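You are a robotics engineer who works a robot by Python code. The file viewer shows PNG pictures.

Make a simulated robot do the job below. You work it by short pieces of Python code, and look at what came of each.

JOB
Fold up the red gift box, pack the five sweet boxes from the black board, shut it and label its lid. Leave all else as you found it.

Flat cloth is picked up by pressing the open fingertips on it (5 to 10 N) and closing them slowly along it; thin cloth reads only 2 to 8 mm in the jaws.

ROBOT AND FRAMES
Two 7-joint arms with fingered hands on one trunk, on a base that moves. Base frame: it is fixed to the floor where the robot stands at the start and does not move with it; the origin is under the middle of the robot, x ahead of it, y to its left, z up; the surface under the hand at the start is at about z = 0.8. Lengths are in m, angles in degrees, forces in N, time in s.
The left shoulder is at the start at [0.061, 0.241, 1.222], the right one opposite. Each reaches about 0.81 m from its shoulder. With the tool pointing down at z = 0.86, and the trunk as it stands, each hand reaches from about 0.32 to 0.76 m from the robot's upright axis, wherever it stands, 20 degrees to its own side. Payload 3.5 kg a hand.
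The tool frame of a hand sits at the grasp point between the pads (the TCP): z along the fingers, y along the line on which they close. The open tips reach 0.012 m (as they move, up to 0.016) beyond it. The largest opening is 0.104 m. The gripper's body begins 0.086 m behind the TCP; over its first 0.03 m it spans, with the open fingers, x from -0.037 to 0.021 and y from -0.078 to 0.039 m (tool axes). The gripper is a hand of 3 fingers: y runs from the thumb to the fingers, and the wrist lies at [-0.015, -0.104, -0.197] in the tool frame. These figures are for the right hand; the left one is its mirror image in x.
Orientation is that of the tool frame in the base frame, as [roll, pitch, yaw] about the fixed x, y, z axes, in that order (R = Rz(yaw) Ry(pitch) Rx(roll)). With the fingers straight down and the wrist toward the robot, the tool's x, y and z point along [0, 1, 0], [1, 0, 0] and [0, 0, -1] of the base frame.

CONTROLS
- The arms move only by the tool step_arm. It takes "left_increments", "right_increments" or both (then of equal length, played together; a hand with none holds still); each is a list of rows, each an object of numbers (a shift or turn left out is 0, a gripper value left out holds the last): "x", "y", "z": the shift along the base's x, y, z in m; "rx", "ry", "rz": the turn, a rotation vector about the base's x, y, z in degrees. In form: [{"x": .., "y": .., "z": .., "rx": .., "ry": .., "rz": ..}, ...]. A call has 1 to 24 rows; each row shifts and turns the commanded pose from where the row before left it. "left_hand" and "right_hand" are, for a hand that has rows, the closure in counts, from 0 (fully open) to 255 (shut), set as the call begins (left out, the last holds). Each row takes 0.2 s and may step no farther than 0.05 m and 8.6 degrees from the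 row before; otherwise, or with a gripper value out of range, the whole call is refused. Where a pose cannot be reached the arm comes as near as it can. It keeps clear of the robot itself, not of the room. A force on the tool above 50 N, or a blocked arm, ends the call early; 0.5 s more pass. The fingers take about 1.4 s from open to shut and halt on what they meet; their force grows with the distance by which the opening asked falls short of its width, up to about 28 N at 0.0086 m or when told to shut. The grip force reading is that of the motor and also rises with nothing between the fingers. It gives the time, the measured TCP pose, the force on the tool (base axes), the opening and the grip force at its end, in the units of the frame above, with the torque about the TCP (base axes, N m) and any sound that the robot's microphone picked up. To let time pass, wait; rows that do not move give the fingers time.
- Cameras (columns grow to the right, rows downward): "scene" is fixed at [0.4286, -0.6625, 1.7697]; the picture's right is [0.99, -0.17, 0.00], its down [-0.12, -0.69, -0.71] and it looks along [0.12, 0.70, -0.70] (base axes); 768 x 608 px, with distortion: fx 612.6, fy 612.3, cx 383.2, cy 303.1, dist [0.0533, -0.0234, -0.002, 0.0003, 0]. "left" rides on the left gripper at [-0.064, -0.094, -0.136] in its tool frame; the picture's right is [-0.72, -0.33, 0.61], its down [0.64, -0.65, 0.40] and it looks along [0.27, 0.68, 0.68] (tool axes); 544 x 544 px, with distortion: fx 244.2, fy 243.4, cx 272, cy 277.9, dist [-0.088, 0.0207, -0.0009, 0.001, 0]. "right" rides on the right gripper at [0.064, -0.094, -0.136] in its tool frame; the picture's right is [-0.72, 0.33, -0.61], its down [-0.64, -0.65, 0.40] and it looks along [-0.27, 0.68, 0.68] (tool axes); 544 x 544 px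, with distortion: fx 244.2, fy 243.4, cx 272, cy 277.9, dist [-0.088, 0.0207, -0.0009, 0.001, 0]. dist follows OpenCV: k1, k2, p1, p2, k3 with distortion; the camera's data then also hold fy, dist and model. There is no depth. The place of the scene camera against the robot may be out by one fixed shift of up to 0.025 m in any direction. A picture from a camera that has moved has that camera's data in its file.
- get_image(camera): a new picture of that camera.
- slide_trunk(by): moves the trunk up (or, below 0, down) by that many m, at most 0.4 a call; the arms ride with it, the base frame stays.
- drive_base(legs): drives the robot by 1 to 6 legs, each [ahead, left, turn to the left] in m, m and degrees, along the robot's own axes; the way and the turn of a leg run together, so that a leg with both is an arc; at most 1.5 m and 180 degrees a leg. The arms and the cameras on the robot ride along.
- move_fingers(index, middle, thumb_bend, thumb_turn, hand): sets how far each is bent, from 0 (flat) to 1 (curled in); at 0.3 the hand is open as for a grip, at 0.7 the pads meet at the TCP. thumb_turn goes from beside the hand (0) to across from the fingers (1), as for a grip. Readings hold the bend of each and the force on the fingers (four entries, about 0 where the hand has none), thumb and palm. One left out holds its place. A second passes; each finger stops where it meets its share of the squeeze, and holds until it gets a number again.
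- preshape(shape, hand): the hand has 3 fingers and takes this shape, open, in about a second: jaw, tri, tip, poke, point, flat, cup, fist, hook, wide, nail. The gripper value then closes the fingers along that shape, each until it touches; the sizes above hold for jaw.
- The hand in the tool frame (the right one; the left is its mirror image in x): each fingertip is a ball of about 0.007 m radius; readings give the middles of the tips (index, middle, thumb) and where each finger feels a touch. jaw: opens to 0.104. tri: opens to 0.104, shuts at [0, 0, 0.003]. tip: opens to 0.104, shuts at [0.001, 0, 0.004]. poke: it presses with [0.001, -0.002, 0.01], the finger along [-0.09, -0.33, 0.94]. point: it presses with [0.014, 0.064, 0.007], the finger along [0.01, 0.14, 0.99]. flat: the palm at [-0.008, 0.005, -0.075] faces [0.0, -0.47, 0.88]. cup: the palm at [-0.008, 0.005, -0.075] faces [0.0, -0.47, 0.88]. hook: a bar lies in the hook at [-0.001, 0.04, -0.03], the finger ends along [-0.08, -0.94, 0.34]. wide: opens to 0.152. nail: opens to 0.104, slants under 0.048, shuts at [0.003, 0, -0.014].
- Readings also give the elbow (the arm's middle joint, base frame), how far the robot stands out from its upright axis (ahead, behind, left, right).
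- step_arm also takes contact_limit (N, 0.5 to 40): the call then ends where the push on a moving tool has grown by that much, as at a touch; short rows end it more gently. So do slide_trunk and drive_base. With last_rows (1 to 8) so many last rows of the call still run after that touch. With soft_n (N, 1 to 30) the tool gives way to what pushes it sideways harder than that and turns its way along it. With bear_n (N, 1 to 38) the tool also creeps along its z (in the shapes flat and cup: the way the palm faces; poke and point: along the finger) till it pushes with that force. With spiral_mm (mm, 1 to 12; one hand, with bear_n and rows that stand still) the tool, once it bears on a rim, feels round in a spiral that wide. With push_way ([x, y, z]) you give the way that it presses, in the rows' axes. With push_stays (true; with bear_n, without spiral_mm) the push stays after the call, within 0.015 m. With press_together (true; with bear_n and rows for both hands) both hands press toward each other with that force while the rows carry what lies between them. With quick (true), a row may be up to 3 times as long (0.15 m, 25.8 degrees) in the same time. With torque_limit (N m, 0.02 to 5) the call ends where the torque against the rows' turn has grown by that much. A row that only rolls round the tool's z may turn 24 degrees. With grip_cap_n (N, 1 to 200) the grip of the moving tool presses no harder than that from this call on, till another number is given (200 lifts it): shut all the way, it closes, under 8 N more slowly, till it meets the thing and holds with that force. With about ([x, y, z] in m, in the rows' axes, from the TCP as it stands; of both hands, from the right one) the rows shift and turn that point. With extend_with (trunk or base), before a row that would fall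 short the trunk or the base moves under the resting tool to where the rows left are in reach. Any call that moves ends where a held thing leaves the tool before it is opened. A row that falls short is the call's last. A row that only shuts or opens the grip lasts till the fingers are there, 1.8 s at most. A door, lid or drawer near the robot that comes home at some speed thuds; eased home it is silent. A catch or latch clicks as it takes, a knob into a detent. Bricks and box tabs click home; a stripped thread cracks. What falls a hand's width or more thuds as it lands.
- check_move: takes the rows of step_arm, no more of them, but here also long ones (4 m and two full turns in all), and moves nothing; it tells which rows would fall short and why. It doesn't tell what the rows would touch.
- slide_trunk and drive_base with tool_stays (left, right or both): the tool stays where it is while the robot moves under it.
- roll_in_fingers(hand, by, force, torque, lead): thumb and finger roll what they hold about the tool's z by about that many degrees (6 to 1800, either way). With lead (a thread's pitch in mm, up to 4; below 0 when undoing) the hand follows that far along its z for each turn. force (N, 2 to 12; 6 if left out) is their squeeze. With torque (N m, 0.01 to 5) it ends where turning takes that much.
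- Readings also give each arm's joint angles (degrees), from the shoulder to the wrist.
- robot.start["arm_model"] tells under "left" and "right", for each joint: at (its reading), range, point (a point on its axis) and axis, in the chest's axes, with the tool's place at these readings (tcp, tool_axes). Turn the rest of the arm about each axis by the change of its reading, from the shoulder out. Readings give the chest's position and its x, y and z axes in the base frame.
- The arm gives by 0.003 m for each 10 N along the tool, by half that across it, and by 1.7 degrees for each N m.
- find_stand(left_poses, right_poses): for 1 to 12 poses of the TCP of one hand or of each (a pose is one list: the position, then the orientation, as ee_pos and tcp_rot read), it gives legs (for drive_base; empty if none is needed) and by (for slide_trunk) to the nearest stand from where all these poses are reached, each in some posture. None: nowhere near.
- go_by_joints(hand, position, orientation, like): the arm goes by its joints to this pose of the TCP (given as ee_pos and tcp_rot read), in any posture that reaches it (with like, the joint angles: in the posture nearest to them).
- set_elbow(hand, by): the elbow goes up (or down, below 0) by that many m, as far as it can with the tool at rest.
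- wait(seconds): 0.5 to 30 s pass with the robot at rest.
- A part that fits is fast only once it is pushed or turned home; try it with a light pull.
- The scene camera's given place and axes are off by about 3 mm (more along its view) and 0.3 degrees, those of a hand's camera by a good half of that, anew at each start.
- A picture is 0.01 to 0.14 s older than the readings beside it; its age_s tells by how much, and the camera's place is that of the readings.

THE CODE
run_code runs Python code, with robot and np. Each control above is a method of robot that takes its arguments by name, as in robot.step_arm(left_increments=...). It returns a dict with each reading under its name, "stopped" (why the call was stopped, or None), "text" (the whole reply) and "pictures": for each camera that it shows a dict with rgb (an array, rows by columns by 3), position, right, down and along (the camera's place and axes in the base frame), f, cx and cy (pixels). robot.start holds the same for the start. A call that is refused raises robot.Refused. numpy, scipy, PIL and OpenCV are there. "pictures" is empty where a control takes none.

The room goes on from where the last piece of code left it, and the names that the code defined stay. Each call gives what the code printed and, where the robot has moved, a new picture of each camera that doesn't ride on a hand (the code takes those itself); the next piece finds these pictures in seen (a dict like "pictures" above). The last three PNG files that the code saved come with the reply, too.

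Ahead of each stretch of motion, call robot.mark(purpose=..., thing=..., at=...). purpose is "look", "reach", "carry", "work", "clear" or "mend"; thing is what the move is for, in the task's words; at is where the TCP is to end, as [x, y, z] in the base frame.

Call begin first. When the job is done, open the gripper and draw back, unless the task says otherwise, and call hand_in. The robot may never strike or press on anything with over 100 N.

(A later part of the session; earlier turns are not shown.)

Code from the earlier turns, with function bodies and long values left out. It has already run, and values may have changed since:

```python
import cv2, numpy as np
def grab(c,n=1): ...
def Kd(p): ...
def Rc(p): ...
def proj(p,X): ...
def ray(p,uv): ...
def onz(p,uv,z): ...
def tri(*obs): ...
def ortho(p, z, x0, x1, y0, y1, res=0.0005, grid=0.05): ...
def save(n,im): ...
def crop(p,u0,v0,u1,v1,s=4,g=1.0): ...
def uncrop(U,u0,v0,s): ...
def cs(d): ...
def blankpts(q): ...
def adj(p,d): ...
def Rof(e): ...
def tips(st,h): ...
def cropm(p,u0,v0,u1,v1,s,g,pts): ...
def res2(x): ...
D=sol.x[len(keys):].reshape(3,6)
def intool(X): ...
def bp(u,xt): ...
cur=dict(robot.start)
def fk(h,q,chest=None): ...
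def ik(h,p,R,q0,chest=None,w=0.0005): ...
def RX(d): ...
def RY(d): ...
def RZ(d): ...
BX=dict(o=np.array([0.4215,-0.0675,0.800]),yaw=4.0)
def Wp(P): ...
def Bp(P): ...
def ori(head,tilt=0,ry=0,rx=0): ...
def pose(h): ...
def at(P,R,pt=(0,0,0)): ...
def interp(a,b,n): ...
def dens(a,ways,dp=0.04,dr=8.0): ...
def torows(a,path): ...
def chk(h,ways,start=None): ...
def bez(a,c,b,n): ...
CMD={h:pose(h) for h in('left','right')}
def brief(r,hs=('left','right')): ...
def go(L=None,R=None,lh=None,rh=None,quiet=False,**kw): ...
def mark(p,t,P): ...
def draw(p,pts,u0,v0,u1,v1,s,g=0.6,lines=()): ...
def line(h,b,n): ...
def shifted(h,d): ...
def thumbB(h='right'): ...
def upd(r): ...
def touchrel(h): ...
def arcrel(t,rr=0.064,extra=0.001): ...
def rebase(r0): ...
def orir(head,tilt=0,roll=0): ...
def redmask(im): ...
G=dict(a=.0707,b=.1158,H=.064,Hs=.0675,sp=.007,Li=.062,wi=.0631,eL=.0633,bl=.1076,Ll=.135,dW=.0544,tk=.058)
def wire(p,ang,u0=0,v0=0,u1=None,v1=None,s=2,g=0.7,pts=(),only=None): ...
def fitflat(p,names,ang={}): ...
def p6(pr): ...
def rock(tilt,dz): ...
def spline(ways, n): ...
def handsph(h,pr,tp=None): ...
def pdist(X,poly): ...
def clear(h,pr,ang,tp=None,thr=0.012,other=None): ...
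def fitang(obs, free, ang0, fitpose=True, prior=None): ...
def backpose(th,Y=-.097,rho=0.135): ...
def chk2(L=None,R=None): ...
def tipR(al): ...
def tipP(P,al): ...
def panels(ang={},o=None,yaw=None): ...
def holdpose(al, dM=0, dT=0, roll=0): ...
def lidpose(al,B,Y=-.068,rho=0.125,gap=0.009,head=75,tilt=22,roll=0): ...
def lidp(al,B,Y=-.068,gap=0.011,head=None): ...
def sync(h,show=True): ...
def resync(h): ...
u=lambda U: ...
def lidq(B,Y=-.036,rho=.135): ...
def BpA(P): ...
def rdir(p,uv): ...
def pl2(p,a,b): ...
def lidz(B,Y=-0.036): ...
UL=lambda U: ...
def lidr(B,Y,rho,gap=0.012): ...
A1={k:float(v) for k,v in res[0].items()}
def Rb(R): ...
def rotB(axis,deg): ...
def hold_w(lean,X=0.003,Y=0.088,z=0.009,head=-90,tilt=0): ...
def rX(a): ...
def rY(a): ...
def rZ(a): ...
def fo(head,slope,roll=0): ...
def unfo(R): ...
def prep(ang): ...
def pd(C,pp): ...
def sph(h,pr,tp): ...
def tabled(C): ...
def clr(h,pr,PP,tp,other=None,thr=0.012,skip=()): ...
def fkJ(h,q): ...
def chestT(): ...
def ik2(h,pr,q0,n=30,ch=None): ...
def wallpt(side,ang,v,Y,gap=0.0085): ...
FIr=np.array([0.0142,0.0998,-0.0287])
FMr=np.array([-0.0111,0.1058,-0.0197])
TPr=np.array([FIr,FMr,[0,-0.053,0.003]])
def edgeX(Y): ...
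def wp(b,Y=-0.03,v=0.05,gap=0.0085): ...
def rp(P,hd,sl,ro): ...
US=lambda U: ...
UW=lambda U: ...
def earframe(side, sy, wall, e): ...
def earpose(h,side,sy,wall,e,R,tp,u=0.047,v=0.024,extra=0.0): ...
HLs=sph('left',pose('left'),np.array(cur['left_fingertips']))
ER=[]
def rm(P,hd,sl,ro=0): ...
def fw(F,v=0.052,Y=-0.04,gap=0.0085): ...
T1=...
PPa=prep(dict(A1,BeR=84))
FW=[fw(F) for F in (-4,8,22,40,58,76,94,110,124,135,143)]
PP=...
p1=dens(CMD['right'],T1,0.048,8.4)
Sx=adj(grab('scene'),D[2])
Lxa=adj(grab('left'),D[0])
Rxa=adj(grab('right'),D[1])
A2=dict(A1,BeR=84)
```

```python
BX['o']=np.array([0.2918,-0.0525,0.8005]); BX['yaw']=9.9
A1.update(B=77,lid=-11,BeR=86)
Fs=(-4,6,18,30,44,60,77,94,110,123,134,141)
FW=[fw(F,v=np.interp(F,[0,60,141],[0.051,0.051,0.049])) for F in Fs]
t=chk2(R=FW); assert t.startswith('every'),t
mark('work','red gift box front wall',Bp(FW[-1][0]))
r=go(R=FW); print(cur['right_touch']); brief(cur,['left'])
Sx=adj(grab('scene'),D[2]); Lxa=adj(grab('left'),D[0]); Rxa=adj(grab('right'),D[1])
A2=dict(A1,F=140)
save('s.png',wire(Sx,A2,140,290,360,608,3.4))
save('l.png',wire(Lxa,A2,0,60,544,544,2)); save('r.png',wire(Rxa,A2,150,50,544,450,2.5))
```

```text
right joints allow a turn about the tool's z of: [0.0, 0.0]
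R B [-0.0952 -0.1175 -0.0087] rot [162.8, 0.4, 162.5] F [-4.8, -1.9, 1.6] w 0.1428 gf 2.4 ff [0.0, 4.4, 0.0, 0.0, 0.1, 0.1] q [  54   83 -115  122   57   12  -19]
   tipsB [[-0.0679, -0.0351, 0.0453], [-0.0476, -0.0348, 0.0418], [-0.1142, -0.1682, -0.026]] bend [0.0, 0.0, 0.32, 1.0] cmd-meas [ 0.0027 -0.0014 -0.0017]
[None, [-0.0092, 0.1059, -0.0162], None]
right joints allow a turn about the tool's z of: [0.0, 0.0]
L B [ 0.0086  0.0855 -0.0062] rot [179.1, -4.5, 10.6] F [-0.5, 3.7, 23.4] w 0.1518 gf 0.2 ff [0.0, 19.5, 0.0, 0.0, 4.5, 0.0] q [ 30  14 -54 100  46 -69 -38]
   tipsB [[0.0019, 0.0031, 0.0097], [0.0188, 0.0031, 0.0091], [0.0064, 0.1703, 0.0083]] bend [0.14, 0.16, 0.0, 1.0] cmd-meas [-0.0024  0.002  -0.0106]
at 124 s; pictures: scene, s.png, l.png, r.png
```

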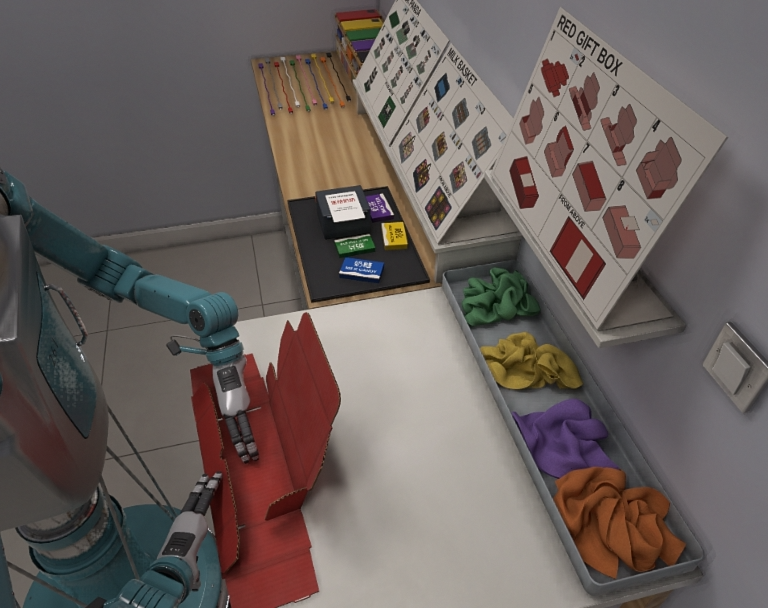

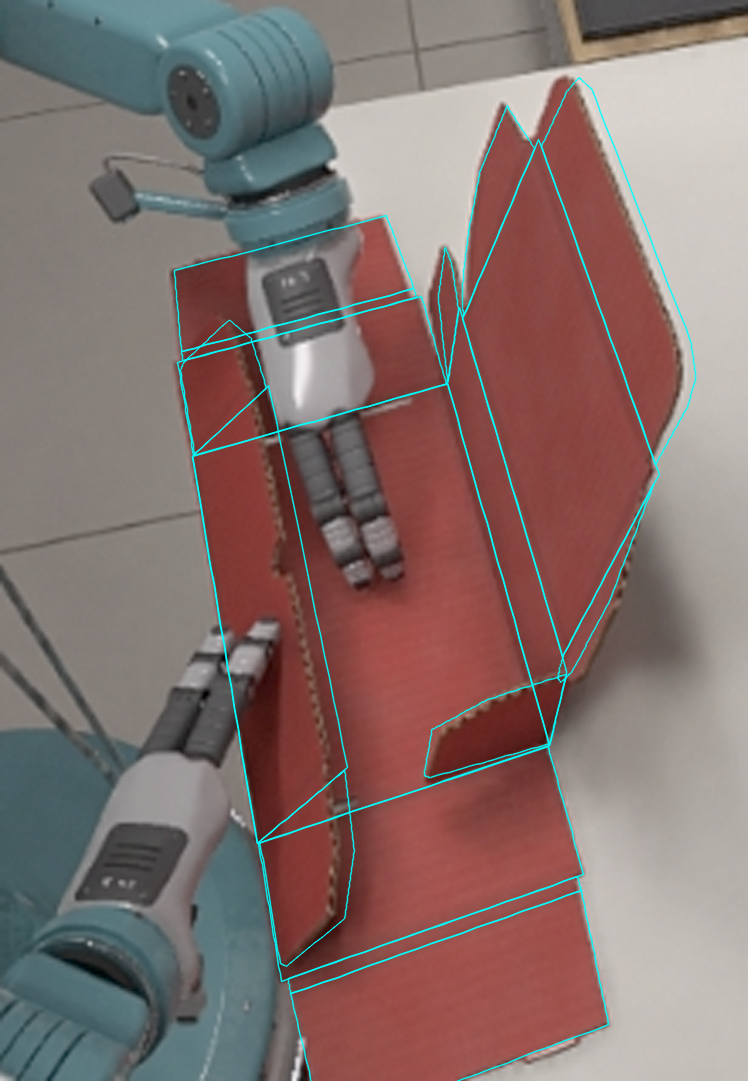

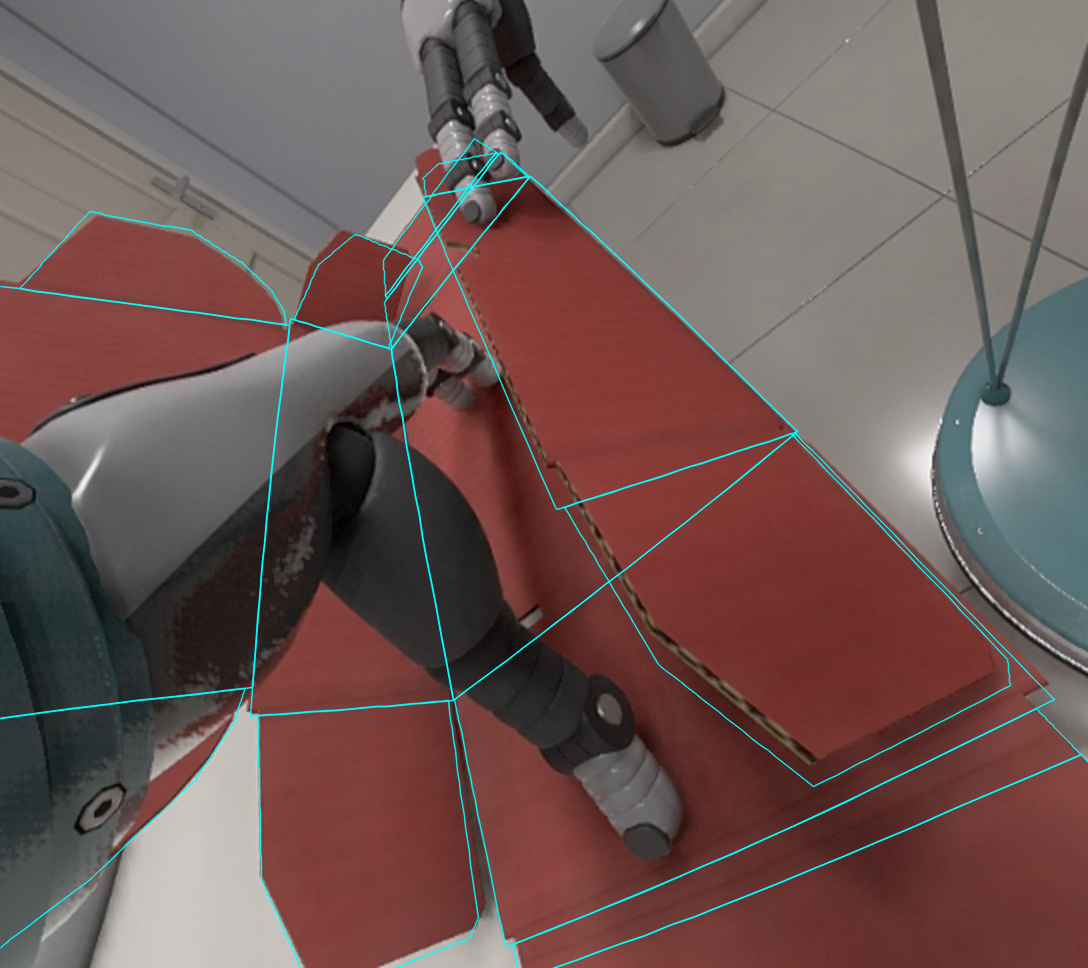

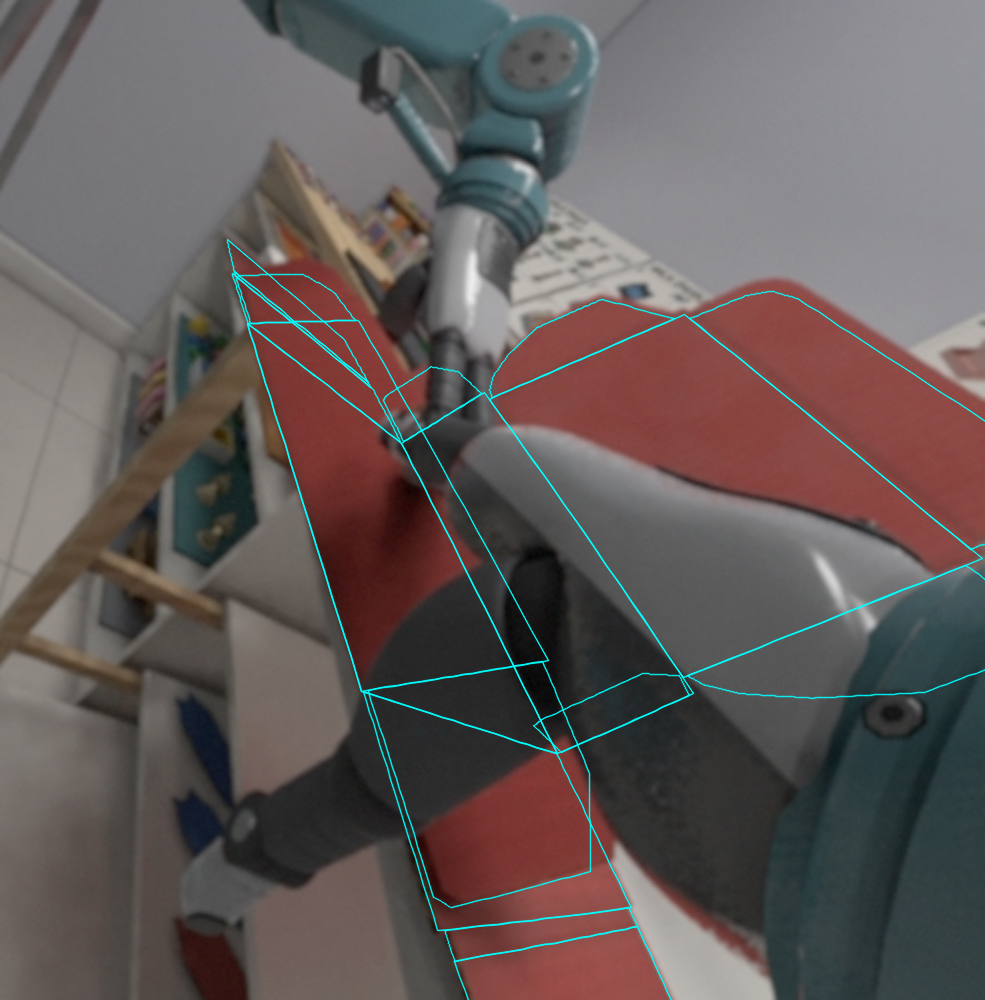

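```python
def fw2(F): return rm(wallpt('F',F,0.052,-0.04),62,np.interp(F,[141,160],[24,28]))
FW2=[fw2(F) for F in (148,154,158)]
for pr in FW2: print(clr('right',pr,prep(dict(A1,F=145)),TPr,HLs,thr=0.014))
t=chk2(R=FW2); assert t.startswith('every'),t
r=go(R=FW2); print(cur['right_touch'])
upd(robot.wait(seconds=1.5)); print(cur.get('right_mean force'),cur['right_finger forces'])
Sx=adj(grab('scene'),D[2]); Lxa=adj(grab('left'),D[0]); Rxa=adj(grab('right'),D[1])
A2=dict(A1,F=144)
save('s.png',wire(Sx,A2,160,350,300,608,4))
save('l.png',wire(Lxa,A2,150,60,544,544,2))
```

```text
{'mid-F': -2}
{'idx-F': 13, 'mid-F': -8}
{'idx-F': 10, 'mid-F': -5}
right joints allow a turn about the tool's z of: [0.0, 0.0]
R B [-0.0857 -0.1169 -0.0085] rot [165.7, 0.7, 162.7] F [-6.4, -4.6, 5.4] w 0.1428 gf 4.4 ff [0.0, 9.2, 0.1, 0.0, 0.1, 0.0] q [  49   82 -107  123   70    6  -30]
   tipsB [[-0.0569, -0.0309, 0.0414], [-0.0369, -0.0306, 0.0392], [-0.1048, -0.1685, -0.0231]] bend [0.0, 0.0, 0.32, 1.0] cmd-meas [ 0.0046 -0.0047 -0.005 ]
[None, [-0.007, 0.1085, -0.0182], None]
[-6.75, -5.45, 5.51] [0.0, 9.0, 0.0, 0.1, 0.0, 0.0]
at 127 s; pictures: scene, s.png, l.png
```

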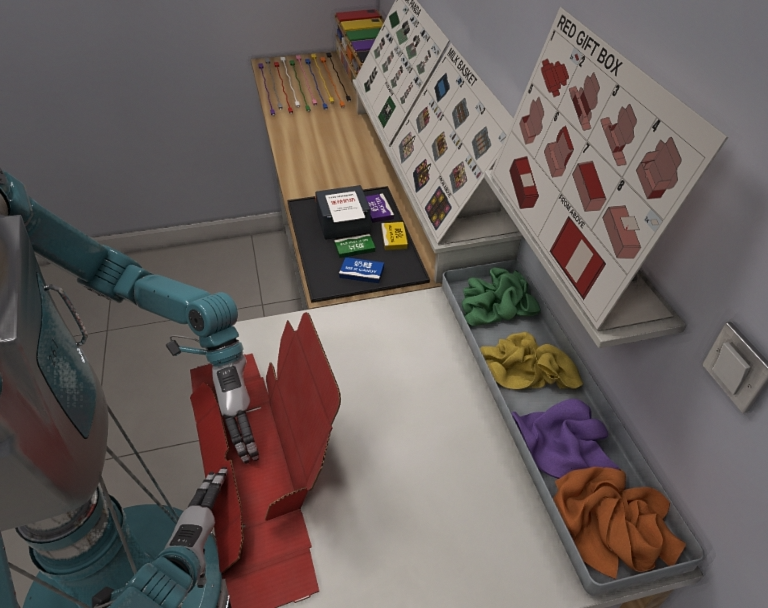

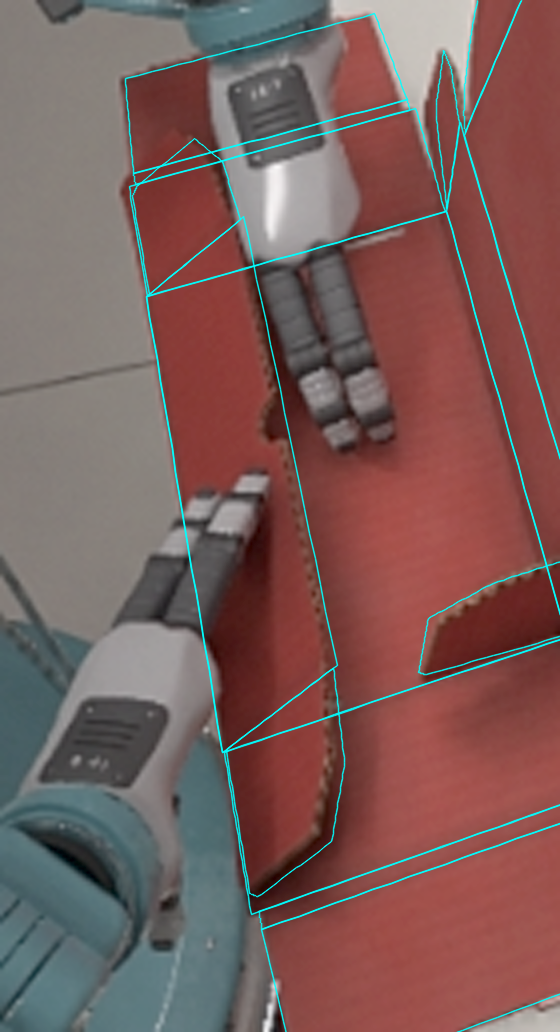

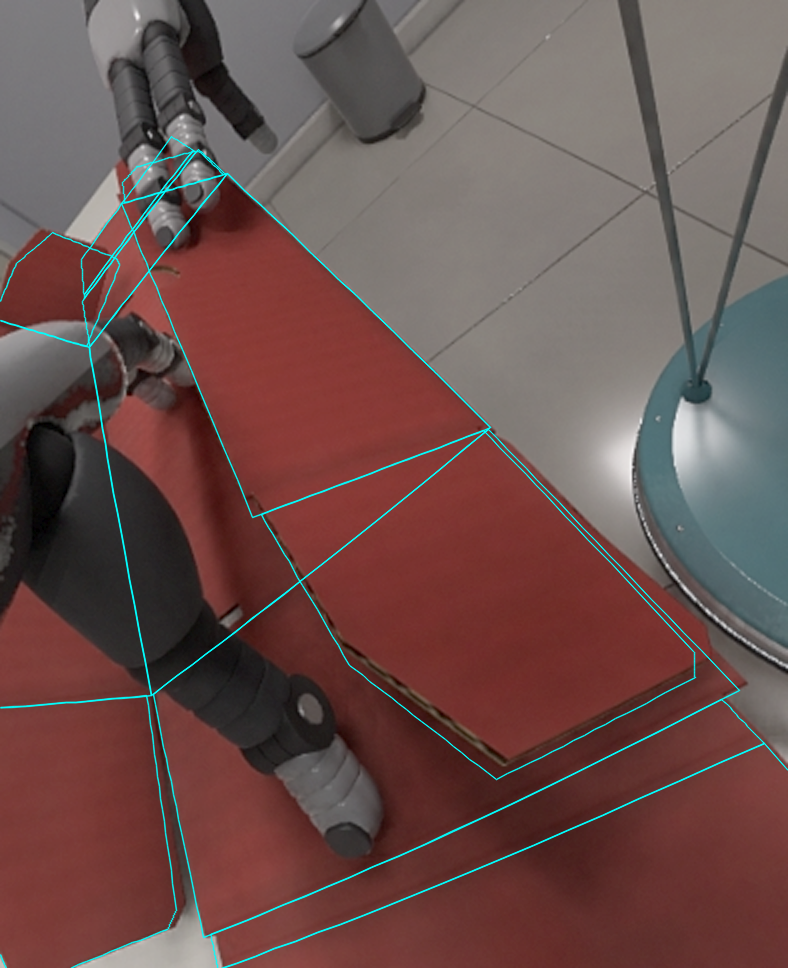

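```python
resync('right')
EF=[]; spec=((-6,76,76,44,4,0.012),(4,82,78,45,4,0),(22,87,80,46,4,0),(42,88,83,47,3,0),(62,87,87,47,2,0),(82,84,91,48,0,0),(102,81,95,48,0,0),(120,78,99,48,0,0),(135,76,102,48,0,0),(147,74,104,48,0,0))
for e,wall,hd,sl,ro,ex in spec:
    pr=earpose('right','F',-1,wall,e,fo(hd,sl,ro),TPr,extra=ex); EF.append(pr)
    print(e,np.round(Bp(pr[0]+pr[1]@FIr),3),np.round(Bp(pr[0]+pr[1]@FMr),3),np.round(Bp(pr[0]+pr[1]@TPr[2]),3),clr('right',pr,prep(dict(A1,F=wall,FeR=e)),TPr,HLs,thr=0.012))
T2=[rm(wallpt('F',138,0.051,-0.042),62,27),rm(wallpt('F',118,0.051,-0.046),63,27),rm(wallpt('F',97,0.051,-0.054),64,28),rm(wallpt('F',78,0.051,-0.068),66,30),rm((-0.101,-0.092,0.042),69,33),rm((-0.103,-0.12,0.034),72,38),rm((-0.101,-0.146,0.027),74,42)]
for pr in T2[3:]: print(clr('right',pr,prep(dict(A1,F=77,FeR=-4)),TPr,HLs,thr=0.014))
p2=dens(CMD['right'],T2+EF[:1],0.048,8.4); print(len(p2),chk2(R=p2+EF[1:]))
```

```text
-6 [-0.129 -0.158  0.028] [-0.104 -0.16   0.017] [-0.161 -0.31   0.007] {}
4 [-0.104 -0.162  0.035] [-0.079 -0.163  0.024] [-0.131 -0.315  0.016] {'mid-FeR': 0}
22 [-0.087 -0.161  0.036] [-0.062 -0.162  0.026] [-0.109 -0.316  0.02 ] {'mid-FeR': 0}
42 [-0.071 -0.157  0.036] [-0.046 -0.156  0.026] [-0.083 -0.312  0.023] {'mid-FeR': 0}
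62 [-0.06  -0.148  0.037] [-0.034 -0.145  0.026] [-0.058 -0.304  0.024] {'mid-FeR': 0}
82 [-0.053 -0.135  0.038] [-0.028 -0.13   0.028] [-0.036 -0.291  0.027] {'idx-FeR': 8, 'mid-FeR': 0}
102 [-0.049 -0.12   0.037] [-0.024 -0.113  0.027] [-0.021 -0.274  0.027] {'idx-FeR': 2, 'mid-FeR': 0}
120 [-0.045 -0.106  0.036] [-0.021 -0.097  0.026] [-0.007 -0.258  0.026] {'idx-FeR': 0, 'mid-FeR': 3}
135 [-0.045 -0.094  0.035] [-0.021 -0.084  0.025] [ 0.001 -0.243  0.025] {'idx-FeR': 0, 'mid-FeR': 8}
147 [-0.049 -0.085  0.034] [-0.026 -0.074  0.024] [ 0.002 -0.232  0.024] {'idx-FeR': 0, 'mid-FeR': 11}
{'midP-F': 12, 'mid-F': 0}
{'mid-F': 13}
{}
{'mid-FeR': 12}
8 every row is in reach
right fingertips at the last pose, as now bent (base frame): [[0.26, -0.147, 0.833], [0.272, -0.131, 0.827], [0.34, -0.281, 0.826]]
at 127 s; pictures: scene
```

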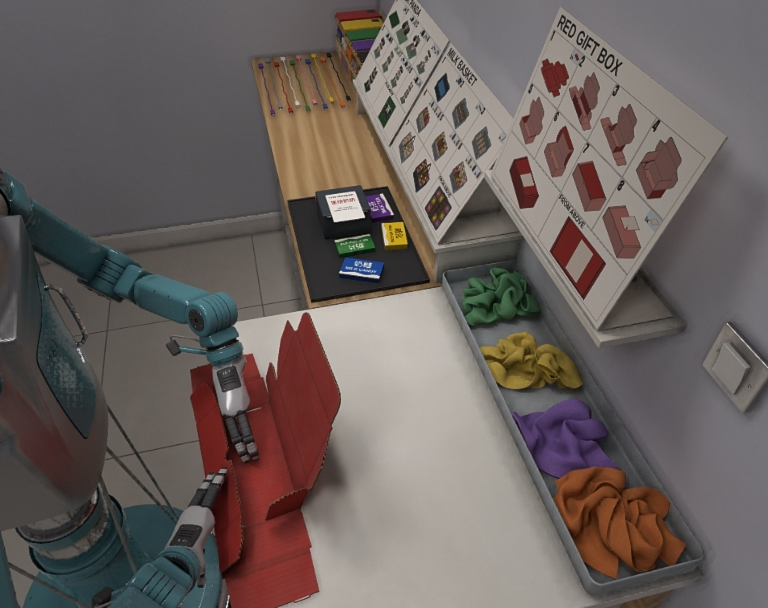

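```python
mark('reach','red gift box front right ear',Bp(p2[-1][0]))
r=go(R=p2)
Lx1=adj(grab('left'),D[0])
mark('work','red gift box front right ear',Bp(EF[-1][0]))
r=go(R=dens(CMD['right'],EF[1:])); print(cur['right_touch'])
Sx=adj(grab('scene'),D[2]); Lxa=adj(grab('left'),D[0]); Rxa=adj(grab('right'),D[1])
A2=dict(A1,F=74,FeR=147)
save('l1.png',wire(Lx1,dict(A1,F=77),100,60,544,450,2.2))
save('l.png',wire(Lxa,A2,100,60,544,450,2.2)); save('s.png',wire(Sx,A2,160,350,340,608,4))
```

```text
right joints allow a turn about the tool's z of: [160.0, -210.0]
R B [-0.1478 -0.2598  0.0041] rot [-176.2, -2.6, 173.0] F [0.2, 0.0, 0.1] w 0.1417 gf 0.2 ff [0.1, 0.0, 0.0, 0.1, 0.0, 0.0] q [  5 101 -64 119 -36  18  70]
   tipsB [[-0.1309, -0.1622, 0.0242], [-0.1061, -0.1606, 0.0162], [-0.1579, -0.3156, 0.0069]] bend [0.0, 0.0, 0.32, 1.0] cmd-meas [0.0017 0.0013 0.0018]
right joints allow a turn about the tool's z of: [90.0, -220.0]
R B [-0.0111 -0.1808  0.0204] rot [-172.3, 0.2, -156.2] F [0.1, -0.3, -0.1] w 0.1416 gf 0.3 ff [0.8, 0.1, 0.1, 0.0, 0.1, 0.1] q [ 20  65 -35 109 -92  72 104]
   tipsB [[-0.0478, -0.0874, 0.0331], [-0.0271, -0.0741, 0.0245], [0.0085, -0.2337, 0.0273]] bend [0.0, 0.0, 0.32, 1.0] cmd-meas [ 0.0005 -0.     -0.0009]
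[[0.0178, 0.1041, -0.0269], None, None]
at 132 s; pictures: scene, l1.png, l.png, s.png
```

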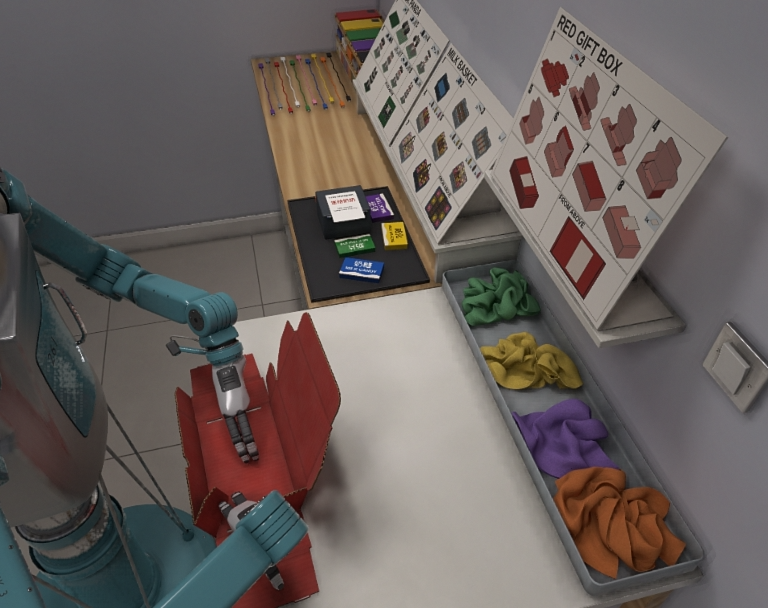

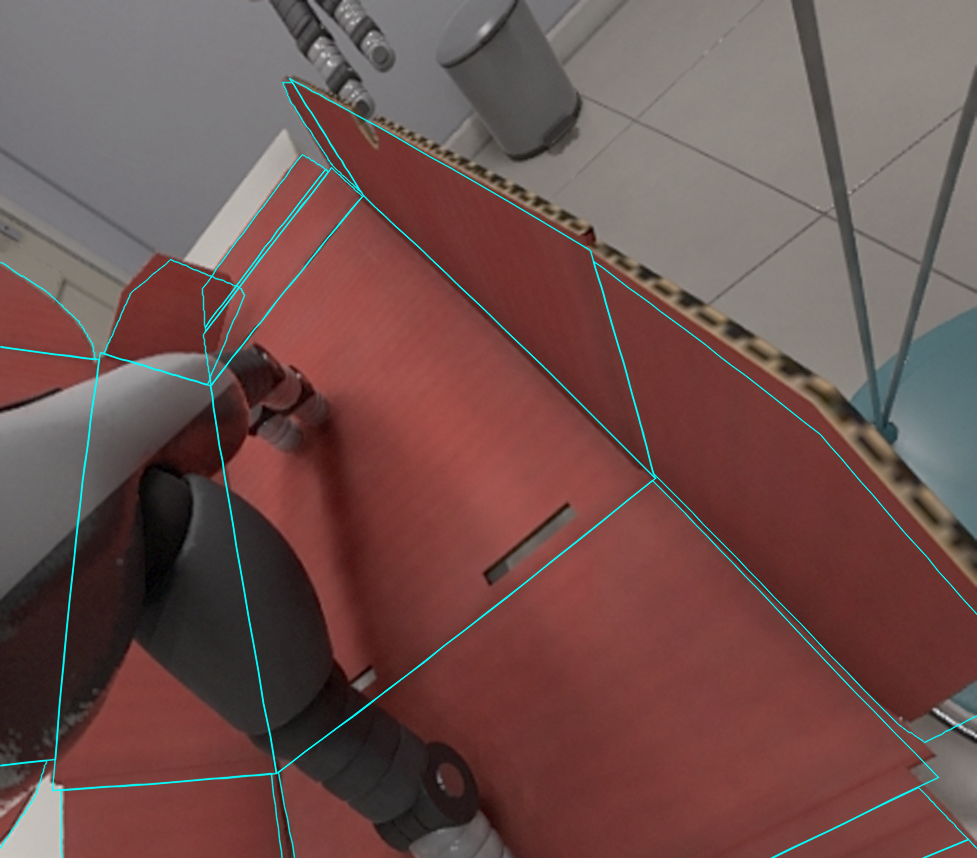

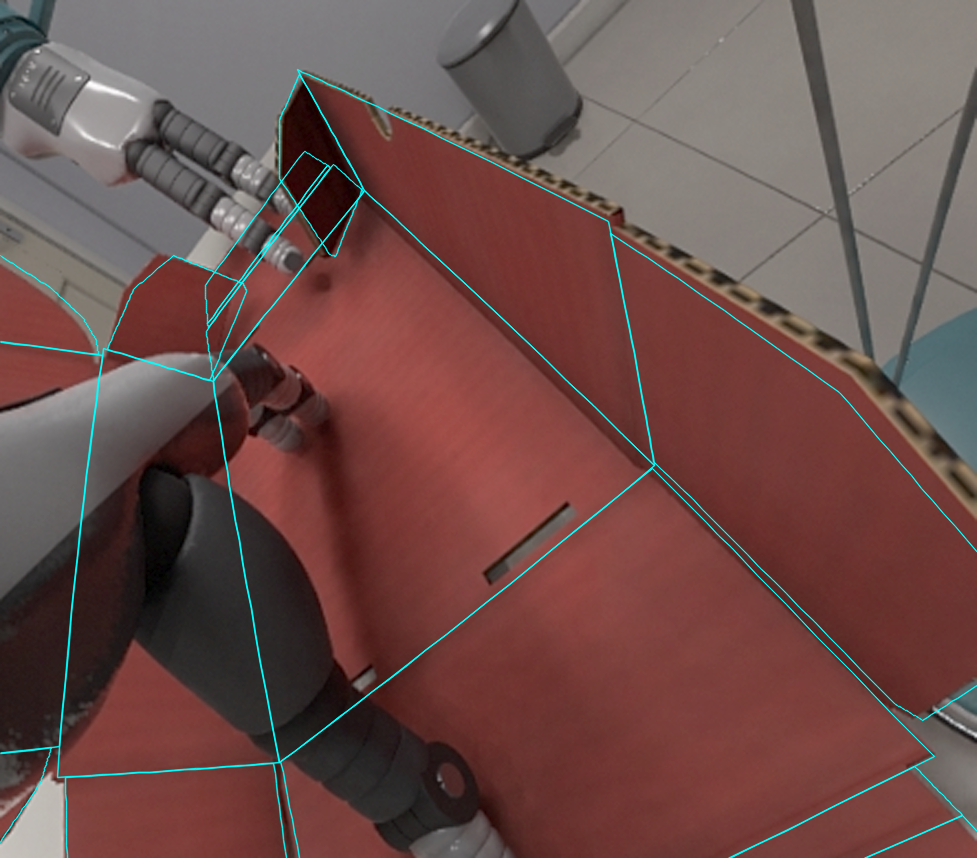

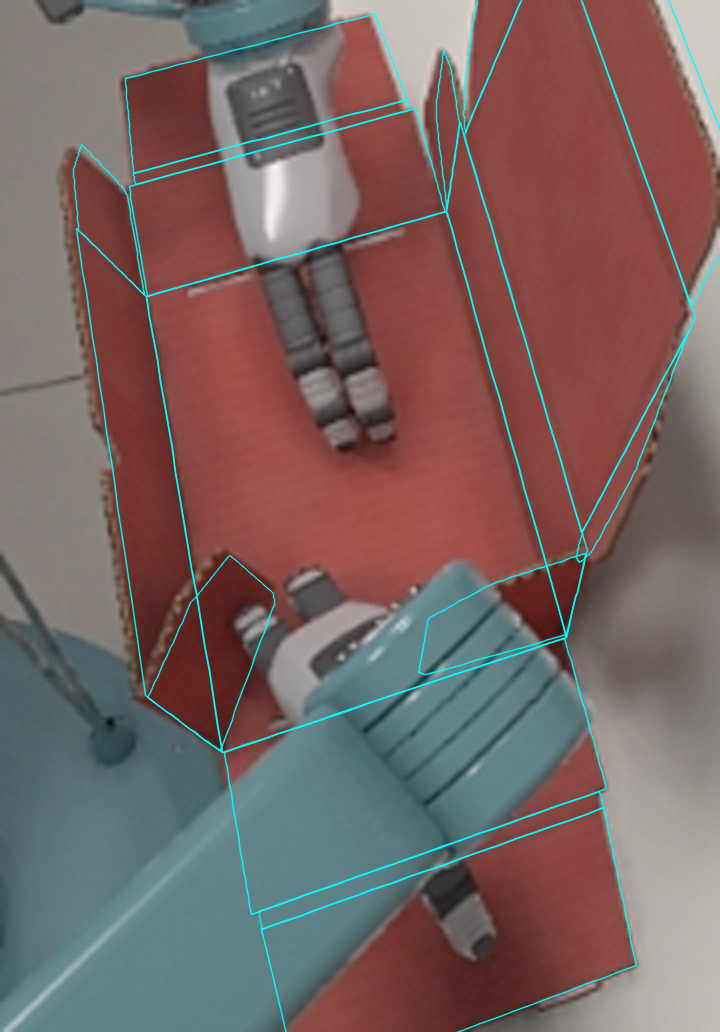

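```python
print(np.round(BpA(panels({'oR':90,'iR':90})['sR']),4),np.round(BpA(panels({'oR':90,'iR':90})['iR']),4))
print([(Y,round(edgeX(Y),4)) for Y in (-0.3,-0.25,-0.2,-0.17,-0.15)])
A1.update(F=75,FeR=85,FeL=-2)
def sidept(sy,th,r,X,gap=0.0085):
    a=np.radians(th); return np.array([X,sy*(G['b']+r*np.cos(a)+gap*np.sin(a)),0.0012+r*np.sin(a)-gap*np.cos(a)])
T3=[rm((-0.022,-0.098,0.026),101,48),rm((-0.026,-0.126,0.030),95,47),rm((-0.045,-0.150,0.034),86,43),rm((-0.072,-0.165,0.030),76,34),rm((-0.093,-0.176,0.016),66,21),rm((-0.096,-0.182,-0.003),58,9),rm((-0.084,-0.180,-0.016),53,-1),rm((-0.066,-0.173,-0.018),50,-6)]
PPa=prep(A1)
for pr in T3: print(np.round(Bp(pr[0]+pr[1]@FMr),3),np.round(Bp(pr[0]+pr[1]@TPr[2]),3),clr('right',pr,PPa,TPr,HLs,thr=0.014))
spec=((-4,0.055,-0.0615,50,-6),(8,0.055,-0.0615,50,-6),(20,0.056,-0.060,50,-5),(30,0.064,-0.052,50,-3),(38,0.080,-0.045,51,1),(47,0.097,-0.040,54,6),(56,0.110,-0.035,60,11),(65,0.118,-0.028,68,16),(73,0.123,-0.018,76,19),(80,0.125,-0.008,84,21),(86,0.125,0.002,90,22))
LF=[]
for th,r_,X,hd,sl in spec:
    pr=rm(sidept(-1,th,r_,X),hd,sl); LF.append(pr)
    print(th,np.round(Bp(pr[0]+pr[1]@FMr),3),np.round(Bp(pr[0]+pr[1]@TPr[2]),3),clr('right',pr,prep(dict(A1,oR=th)),TPr,HLs,thr=0.014))
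p3=dens(CMD['right'],T3,0.048,8.4); p4=dens(p3[-1],LF,0.048,8.4); print(len(p3),len(p4),chk2(R=p3)); print(chk2(R=T3+LF))
```

```text
[[ 0.067  -0.1158  0.0687]
 [ 0.067  -0.1109  0.0736]
 [-0.067  -0.1109  0.0736]
 [-0.067  -0.1158  0.0687]] [[ 0.067  -0.1109  0.0736]
 [ 0.0631 -0.0489  0.0736]
 [-0.0631 -0.0489  0.0736]
 [-0.067  -0.1109  0.0736]]
[(-0.3, np.float64(-0.0635)), (-0.25, np.float64(-0.0582)), (-0.2, np.float64(-0.0529)), (-0.17, np.float64(-0.0497)), (-0.15, np.float64(-0.0476))]
[-0.022 -0.098  0.026] [-0.002 -0.258  0.026] {'idxP-FeR': 9, 'idx-FeR': -5, 'midP-FeR': 2, 'mid-FeR': -6}
[-0.026 -0.126  0.03 ] [-0.023 -0.287  0.027] {'idx-FeR': 7, 'mid-FeR': -2}
[-0.045 -0.15   0.034] [-0.067 -0.309  0.02 ] {'thb-table': 12}
[-0.072 -0.165  0.03 ] [-0.12  -0.313 -0.009] {}
[-0.093 -0.176  0.016] [-0.161 -0.302 -0.057] {}
[-0.096 -0.182 -0.003] [-0.171 -0.282 -0.104] {}
[-0.084 -0.18  -0.016] [-0.156 -0.257 -0.137] {}
[-0.066 -0.173 -0.018] [-0.135 -0.238 -0.148] {'mid-oR': 11, 'mid-sR': 13, 'mid-table': 9}
-4 [-0.062 -0.17  -0.011] [-0.13  -0.235 -0.141] {'idx-oR': 11, 'mid-oR': 1, 'mid-sR': 2, 'mid-iR': 5, 'mid-table': 5}
8 [-0.061 -0.171  0.   ] [-0.13  -0.236 -0.13 ] {'idx-oR': 11, 'mid-oR': 1, 'mid-sR': 4, 'mid-iR': 7, 'mid-table': 5}
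20 [-0.06  -0.171  0.012] [-0.13  -0.238 -0.116] {'idx-oR': 9, 'mid-oR': 1, 'mid-sR': 5, 'mid-iR': 8, 'mid-table': 9}
30 [-0.052 -0.175  0.026] [-0.125 -0.245 -0.099] {'idx-oR': 1, 'mid-oR': 1, 'idx-sR': 7, 'mid-sR': 1, 'idx-iR': 12, 'mid-iR': 6}
38 [-0.045 -0.184  0.044] [-0.122 -0.262 -0.074] {'idx-oR': 1, 'mid-oR': 7, 'idx-sR': -3, 'mid-sR': 2, 'idx-iR': -3, 'mid-iR': 1}
47 [-0.04  -0.188  0.066] [-0.119 -0.278 -0.041] {'idx-sR': 13, 'idx-iR': -7, 'mid-iR': 1}
56 [-0.035 -0.184  0.088] [-0.109 -0.29  -0.009] {'idx-iR': -6, 'mid-iR': 1}
65 [-0.028 -0.173  0.105] [-0.089 -0.295  0.019] {'idx-iR': -3, 'mid-iR': 1}
73 [-0.018 -0.16   0.116] [-0.063 -0.293  0.038] {'idx-iR': 1, 'mid-iR': 1}
80 [-0.008 -0.146  0.123] [-0.034 -0.287  0.05 ] {'idx-iR': 5, 'mid-iR': 1}
86 [ 0.002 -0.133  0.125] [-0.009 -0.277  0.055] {'idx-iR': 9, 'mid-iR': 1}
13 13 every row is in reach
right fingertips at the last pose, as now bent (base frame): [[0.23, -0.232, 0.78], [0.256, -0.234, 0.782], [0.203, -0.316, 0.651]]
every row is in reach
right fingertips at the last pose, as now bent (base frame): [[0.295, -0.198, 0.929], [0.316, -0.183, 0.926], [0.337, -0.33, 0.856]]
at 132 s; pictures: scene
```

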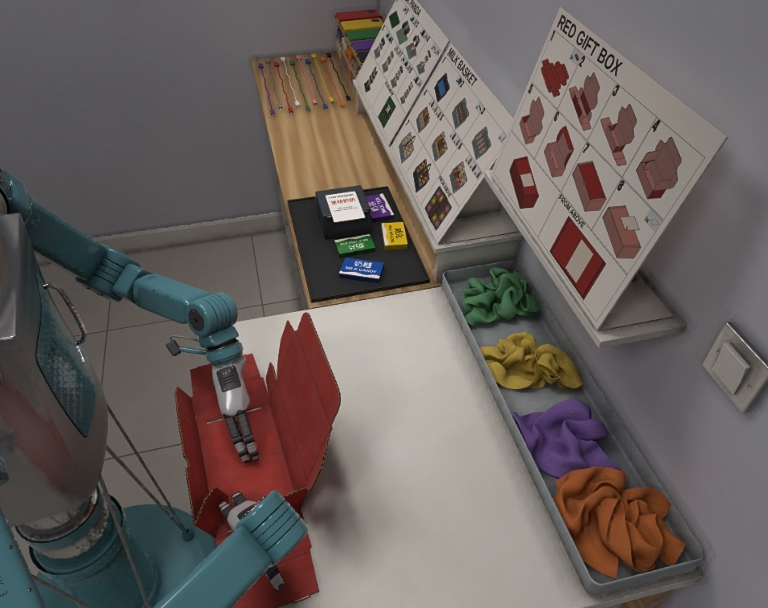

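```python
mark('reach','red gift box right side wall',Bp(p3[-1][0]))
r=go(R=p3)
Sx=adj(grab('scene'),D[2]); Lxa=adj(grab('left'),D[0]); Rxa=adj(grab('right'),D[1])
save('s.png',wire(Sx,A1,160,400,340,608,5))
save('l.png',wire(Lxa,A1,100,60,400,300,3.5)); save('r.png',wire(Rxa,A1,200,130,420,330,5))
```

```text
right joints allow a turn about the tool's z of: [140.0, -180.0]
R B [-0.1128 -0.2112 -0.1065] rot [133.6, 0.0, 149.9] F [0.0, 0.2, 0.4] w 0.1427 gf 0.0 ff [0.0, 0.0, 0.0, 0.0, 0.0, 0.1] q [ -3  54 -63  56  25  76  11]
   tipsB [[-0.0918, -0.1662, -0.0171], [-0.0673, -0.1734, -0.0157], [-0.1326, -0.2447, -0.1479]] bend [0.0, 0.0, 0.32, 1.0] cmd-meas [ 0.0002 -0.0001 -0.0013]
at 135 s; pictures: scene, s.png, l.png, r.png
```

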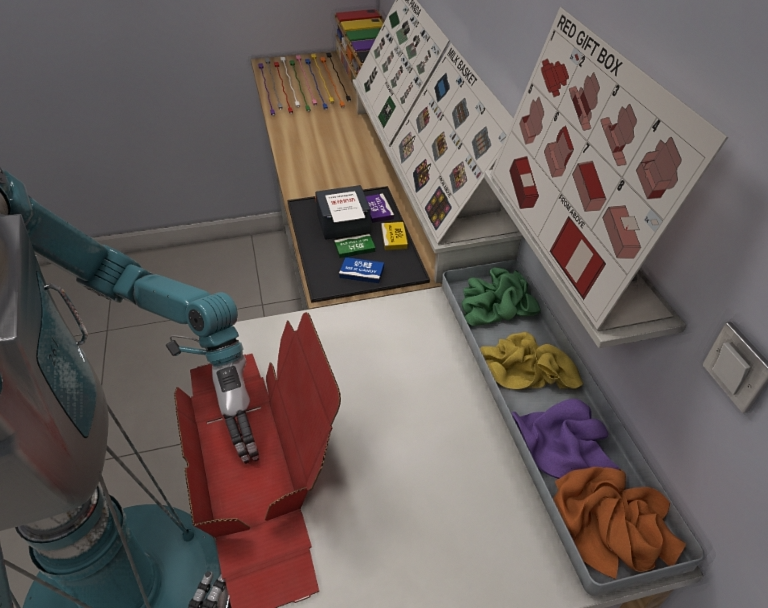

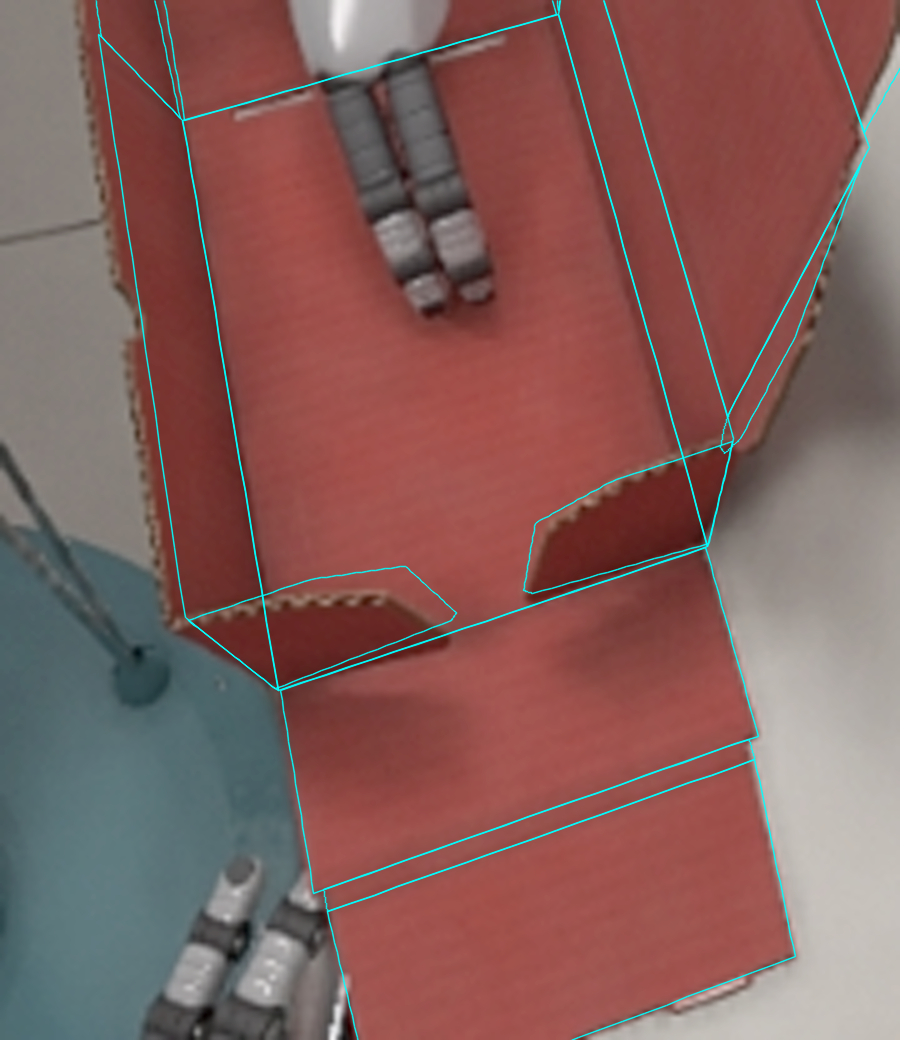

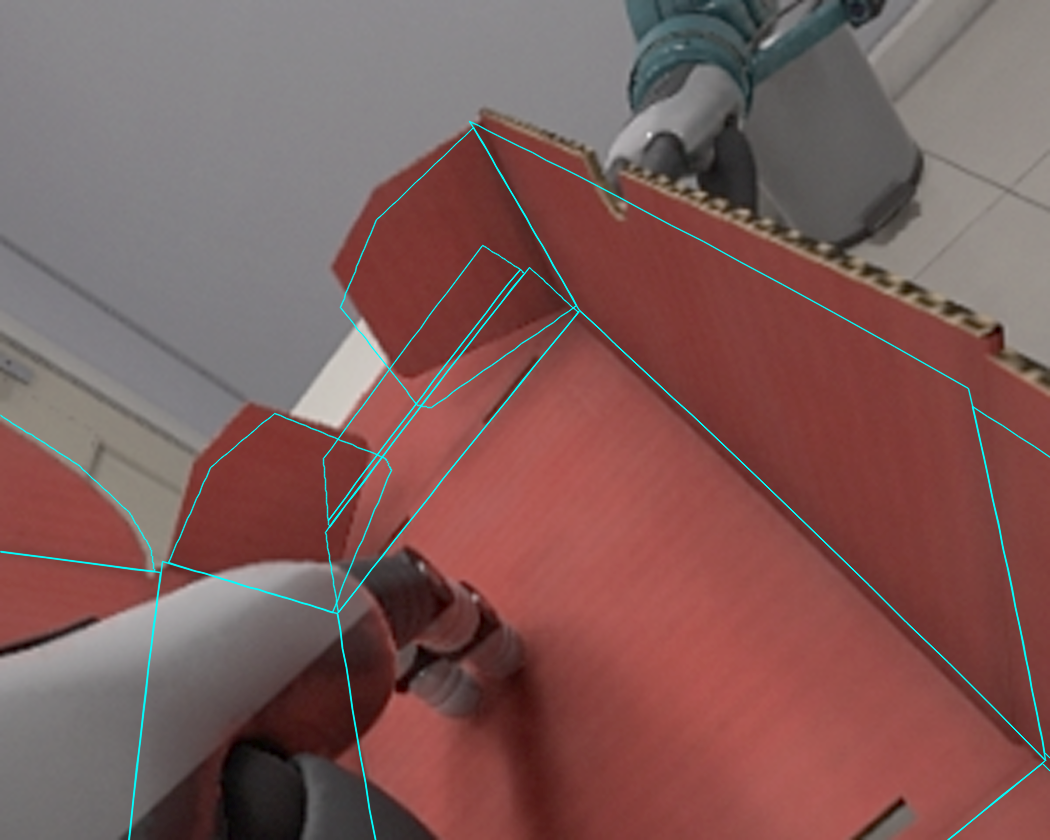

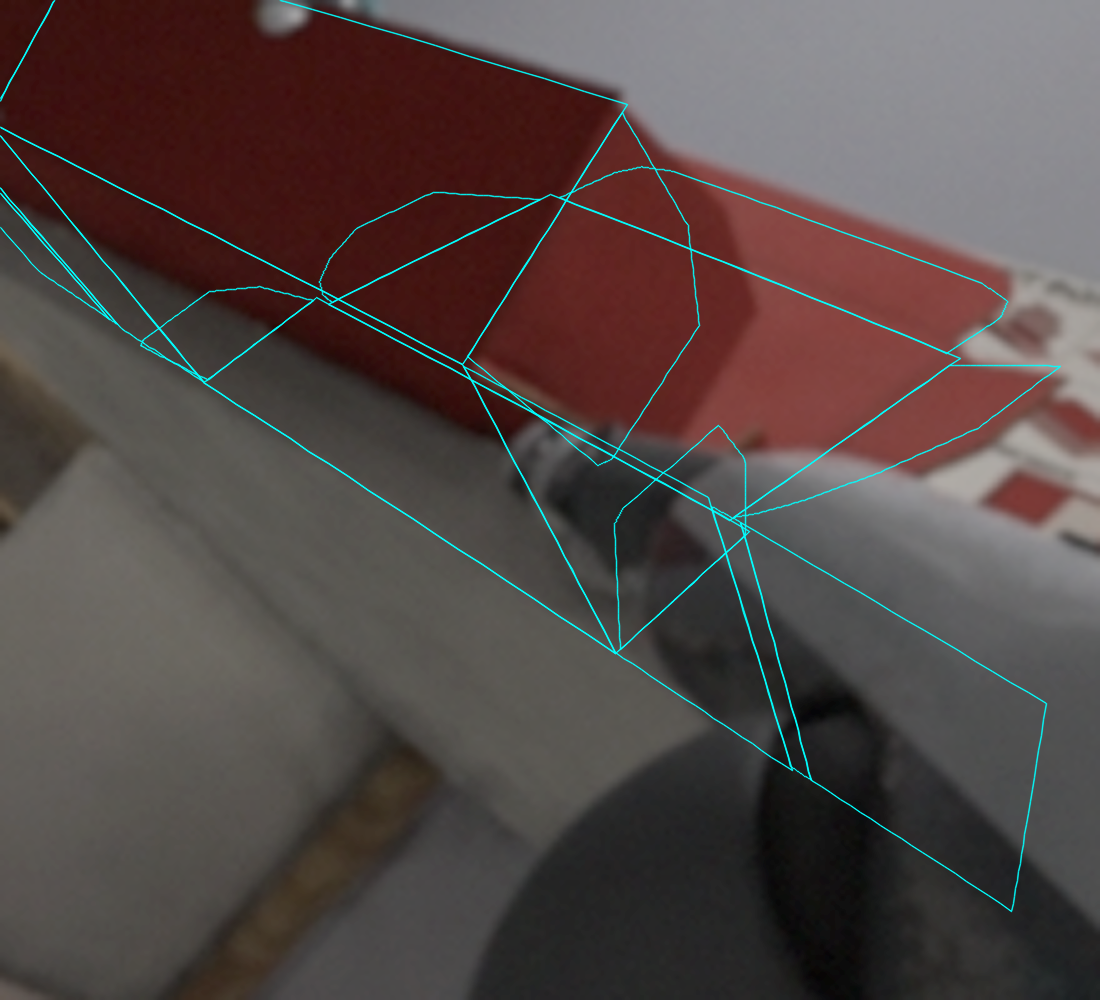

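```python
T=tips(cur,'right'); print(np.round(BpA(T),4)); print([np.round((np.array(proj(Sx,t)).reshape(-1)-[160,400])*5) for t in T[:2]])
E=[Wp((edgeX(Y),Y,0)) for Y in (-0.2,-0.25)]
print([np.round((np.array(proj(Sx,t)).reshape(-1)-[195,555])*16) for t in list(T[:2])+E])
save('s.png',draw(Sx,list(T[:2])+E+[Wp((-0.07,-0.1833,0.001))],195,555,245,608,16,0.7))
```

```text
[[-0.0918 -0.1662 -0.0171]
 [-0.0673 -0.1734 -0.0157]
 [-0.1326 -0.2447 -0.1479]]
[array([242., 887.]), array([325., 879.])]
[array([216., 357.]), array([479., 333.]), array([649., 480.]), array([ 685., 1035.])]
at 135 s; pictures: s.png
```

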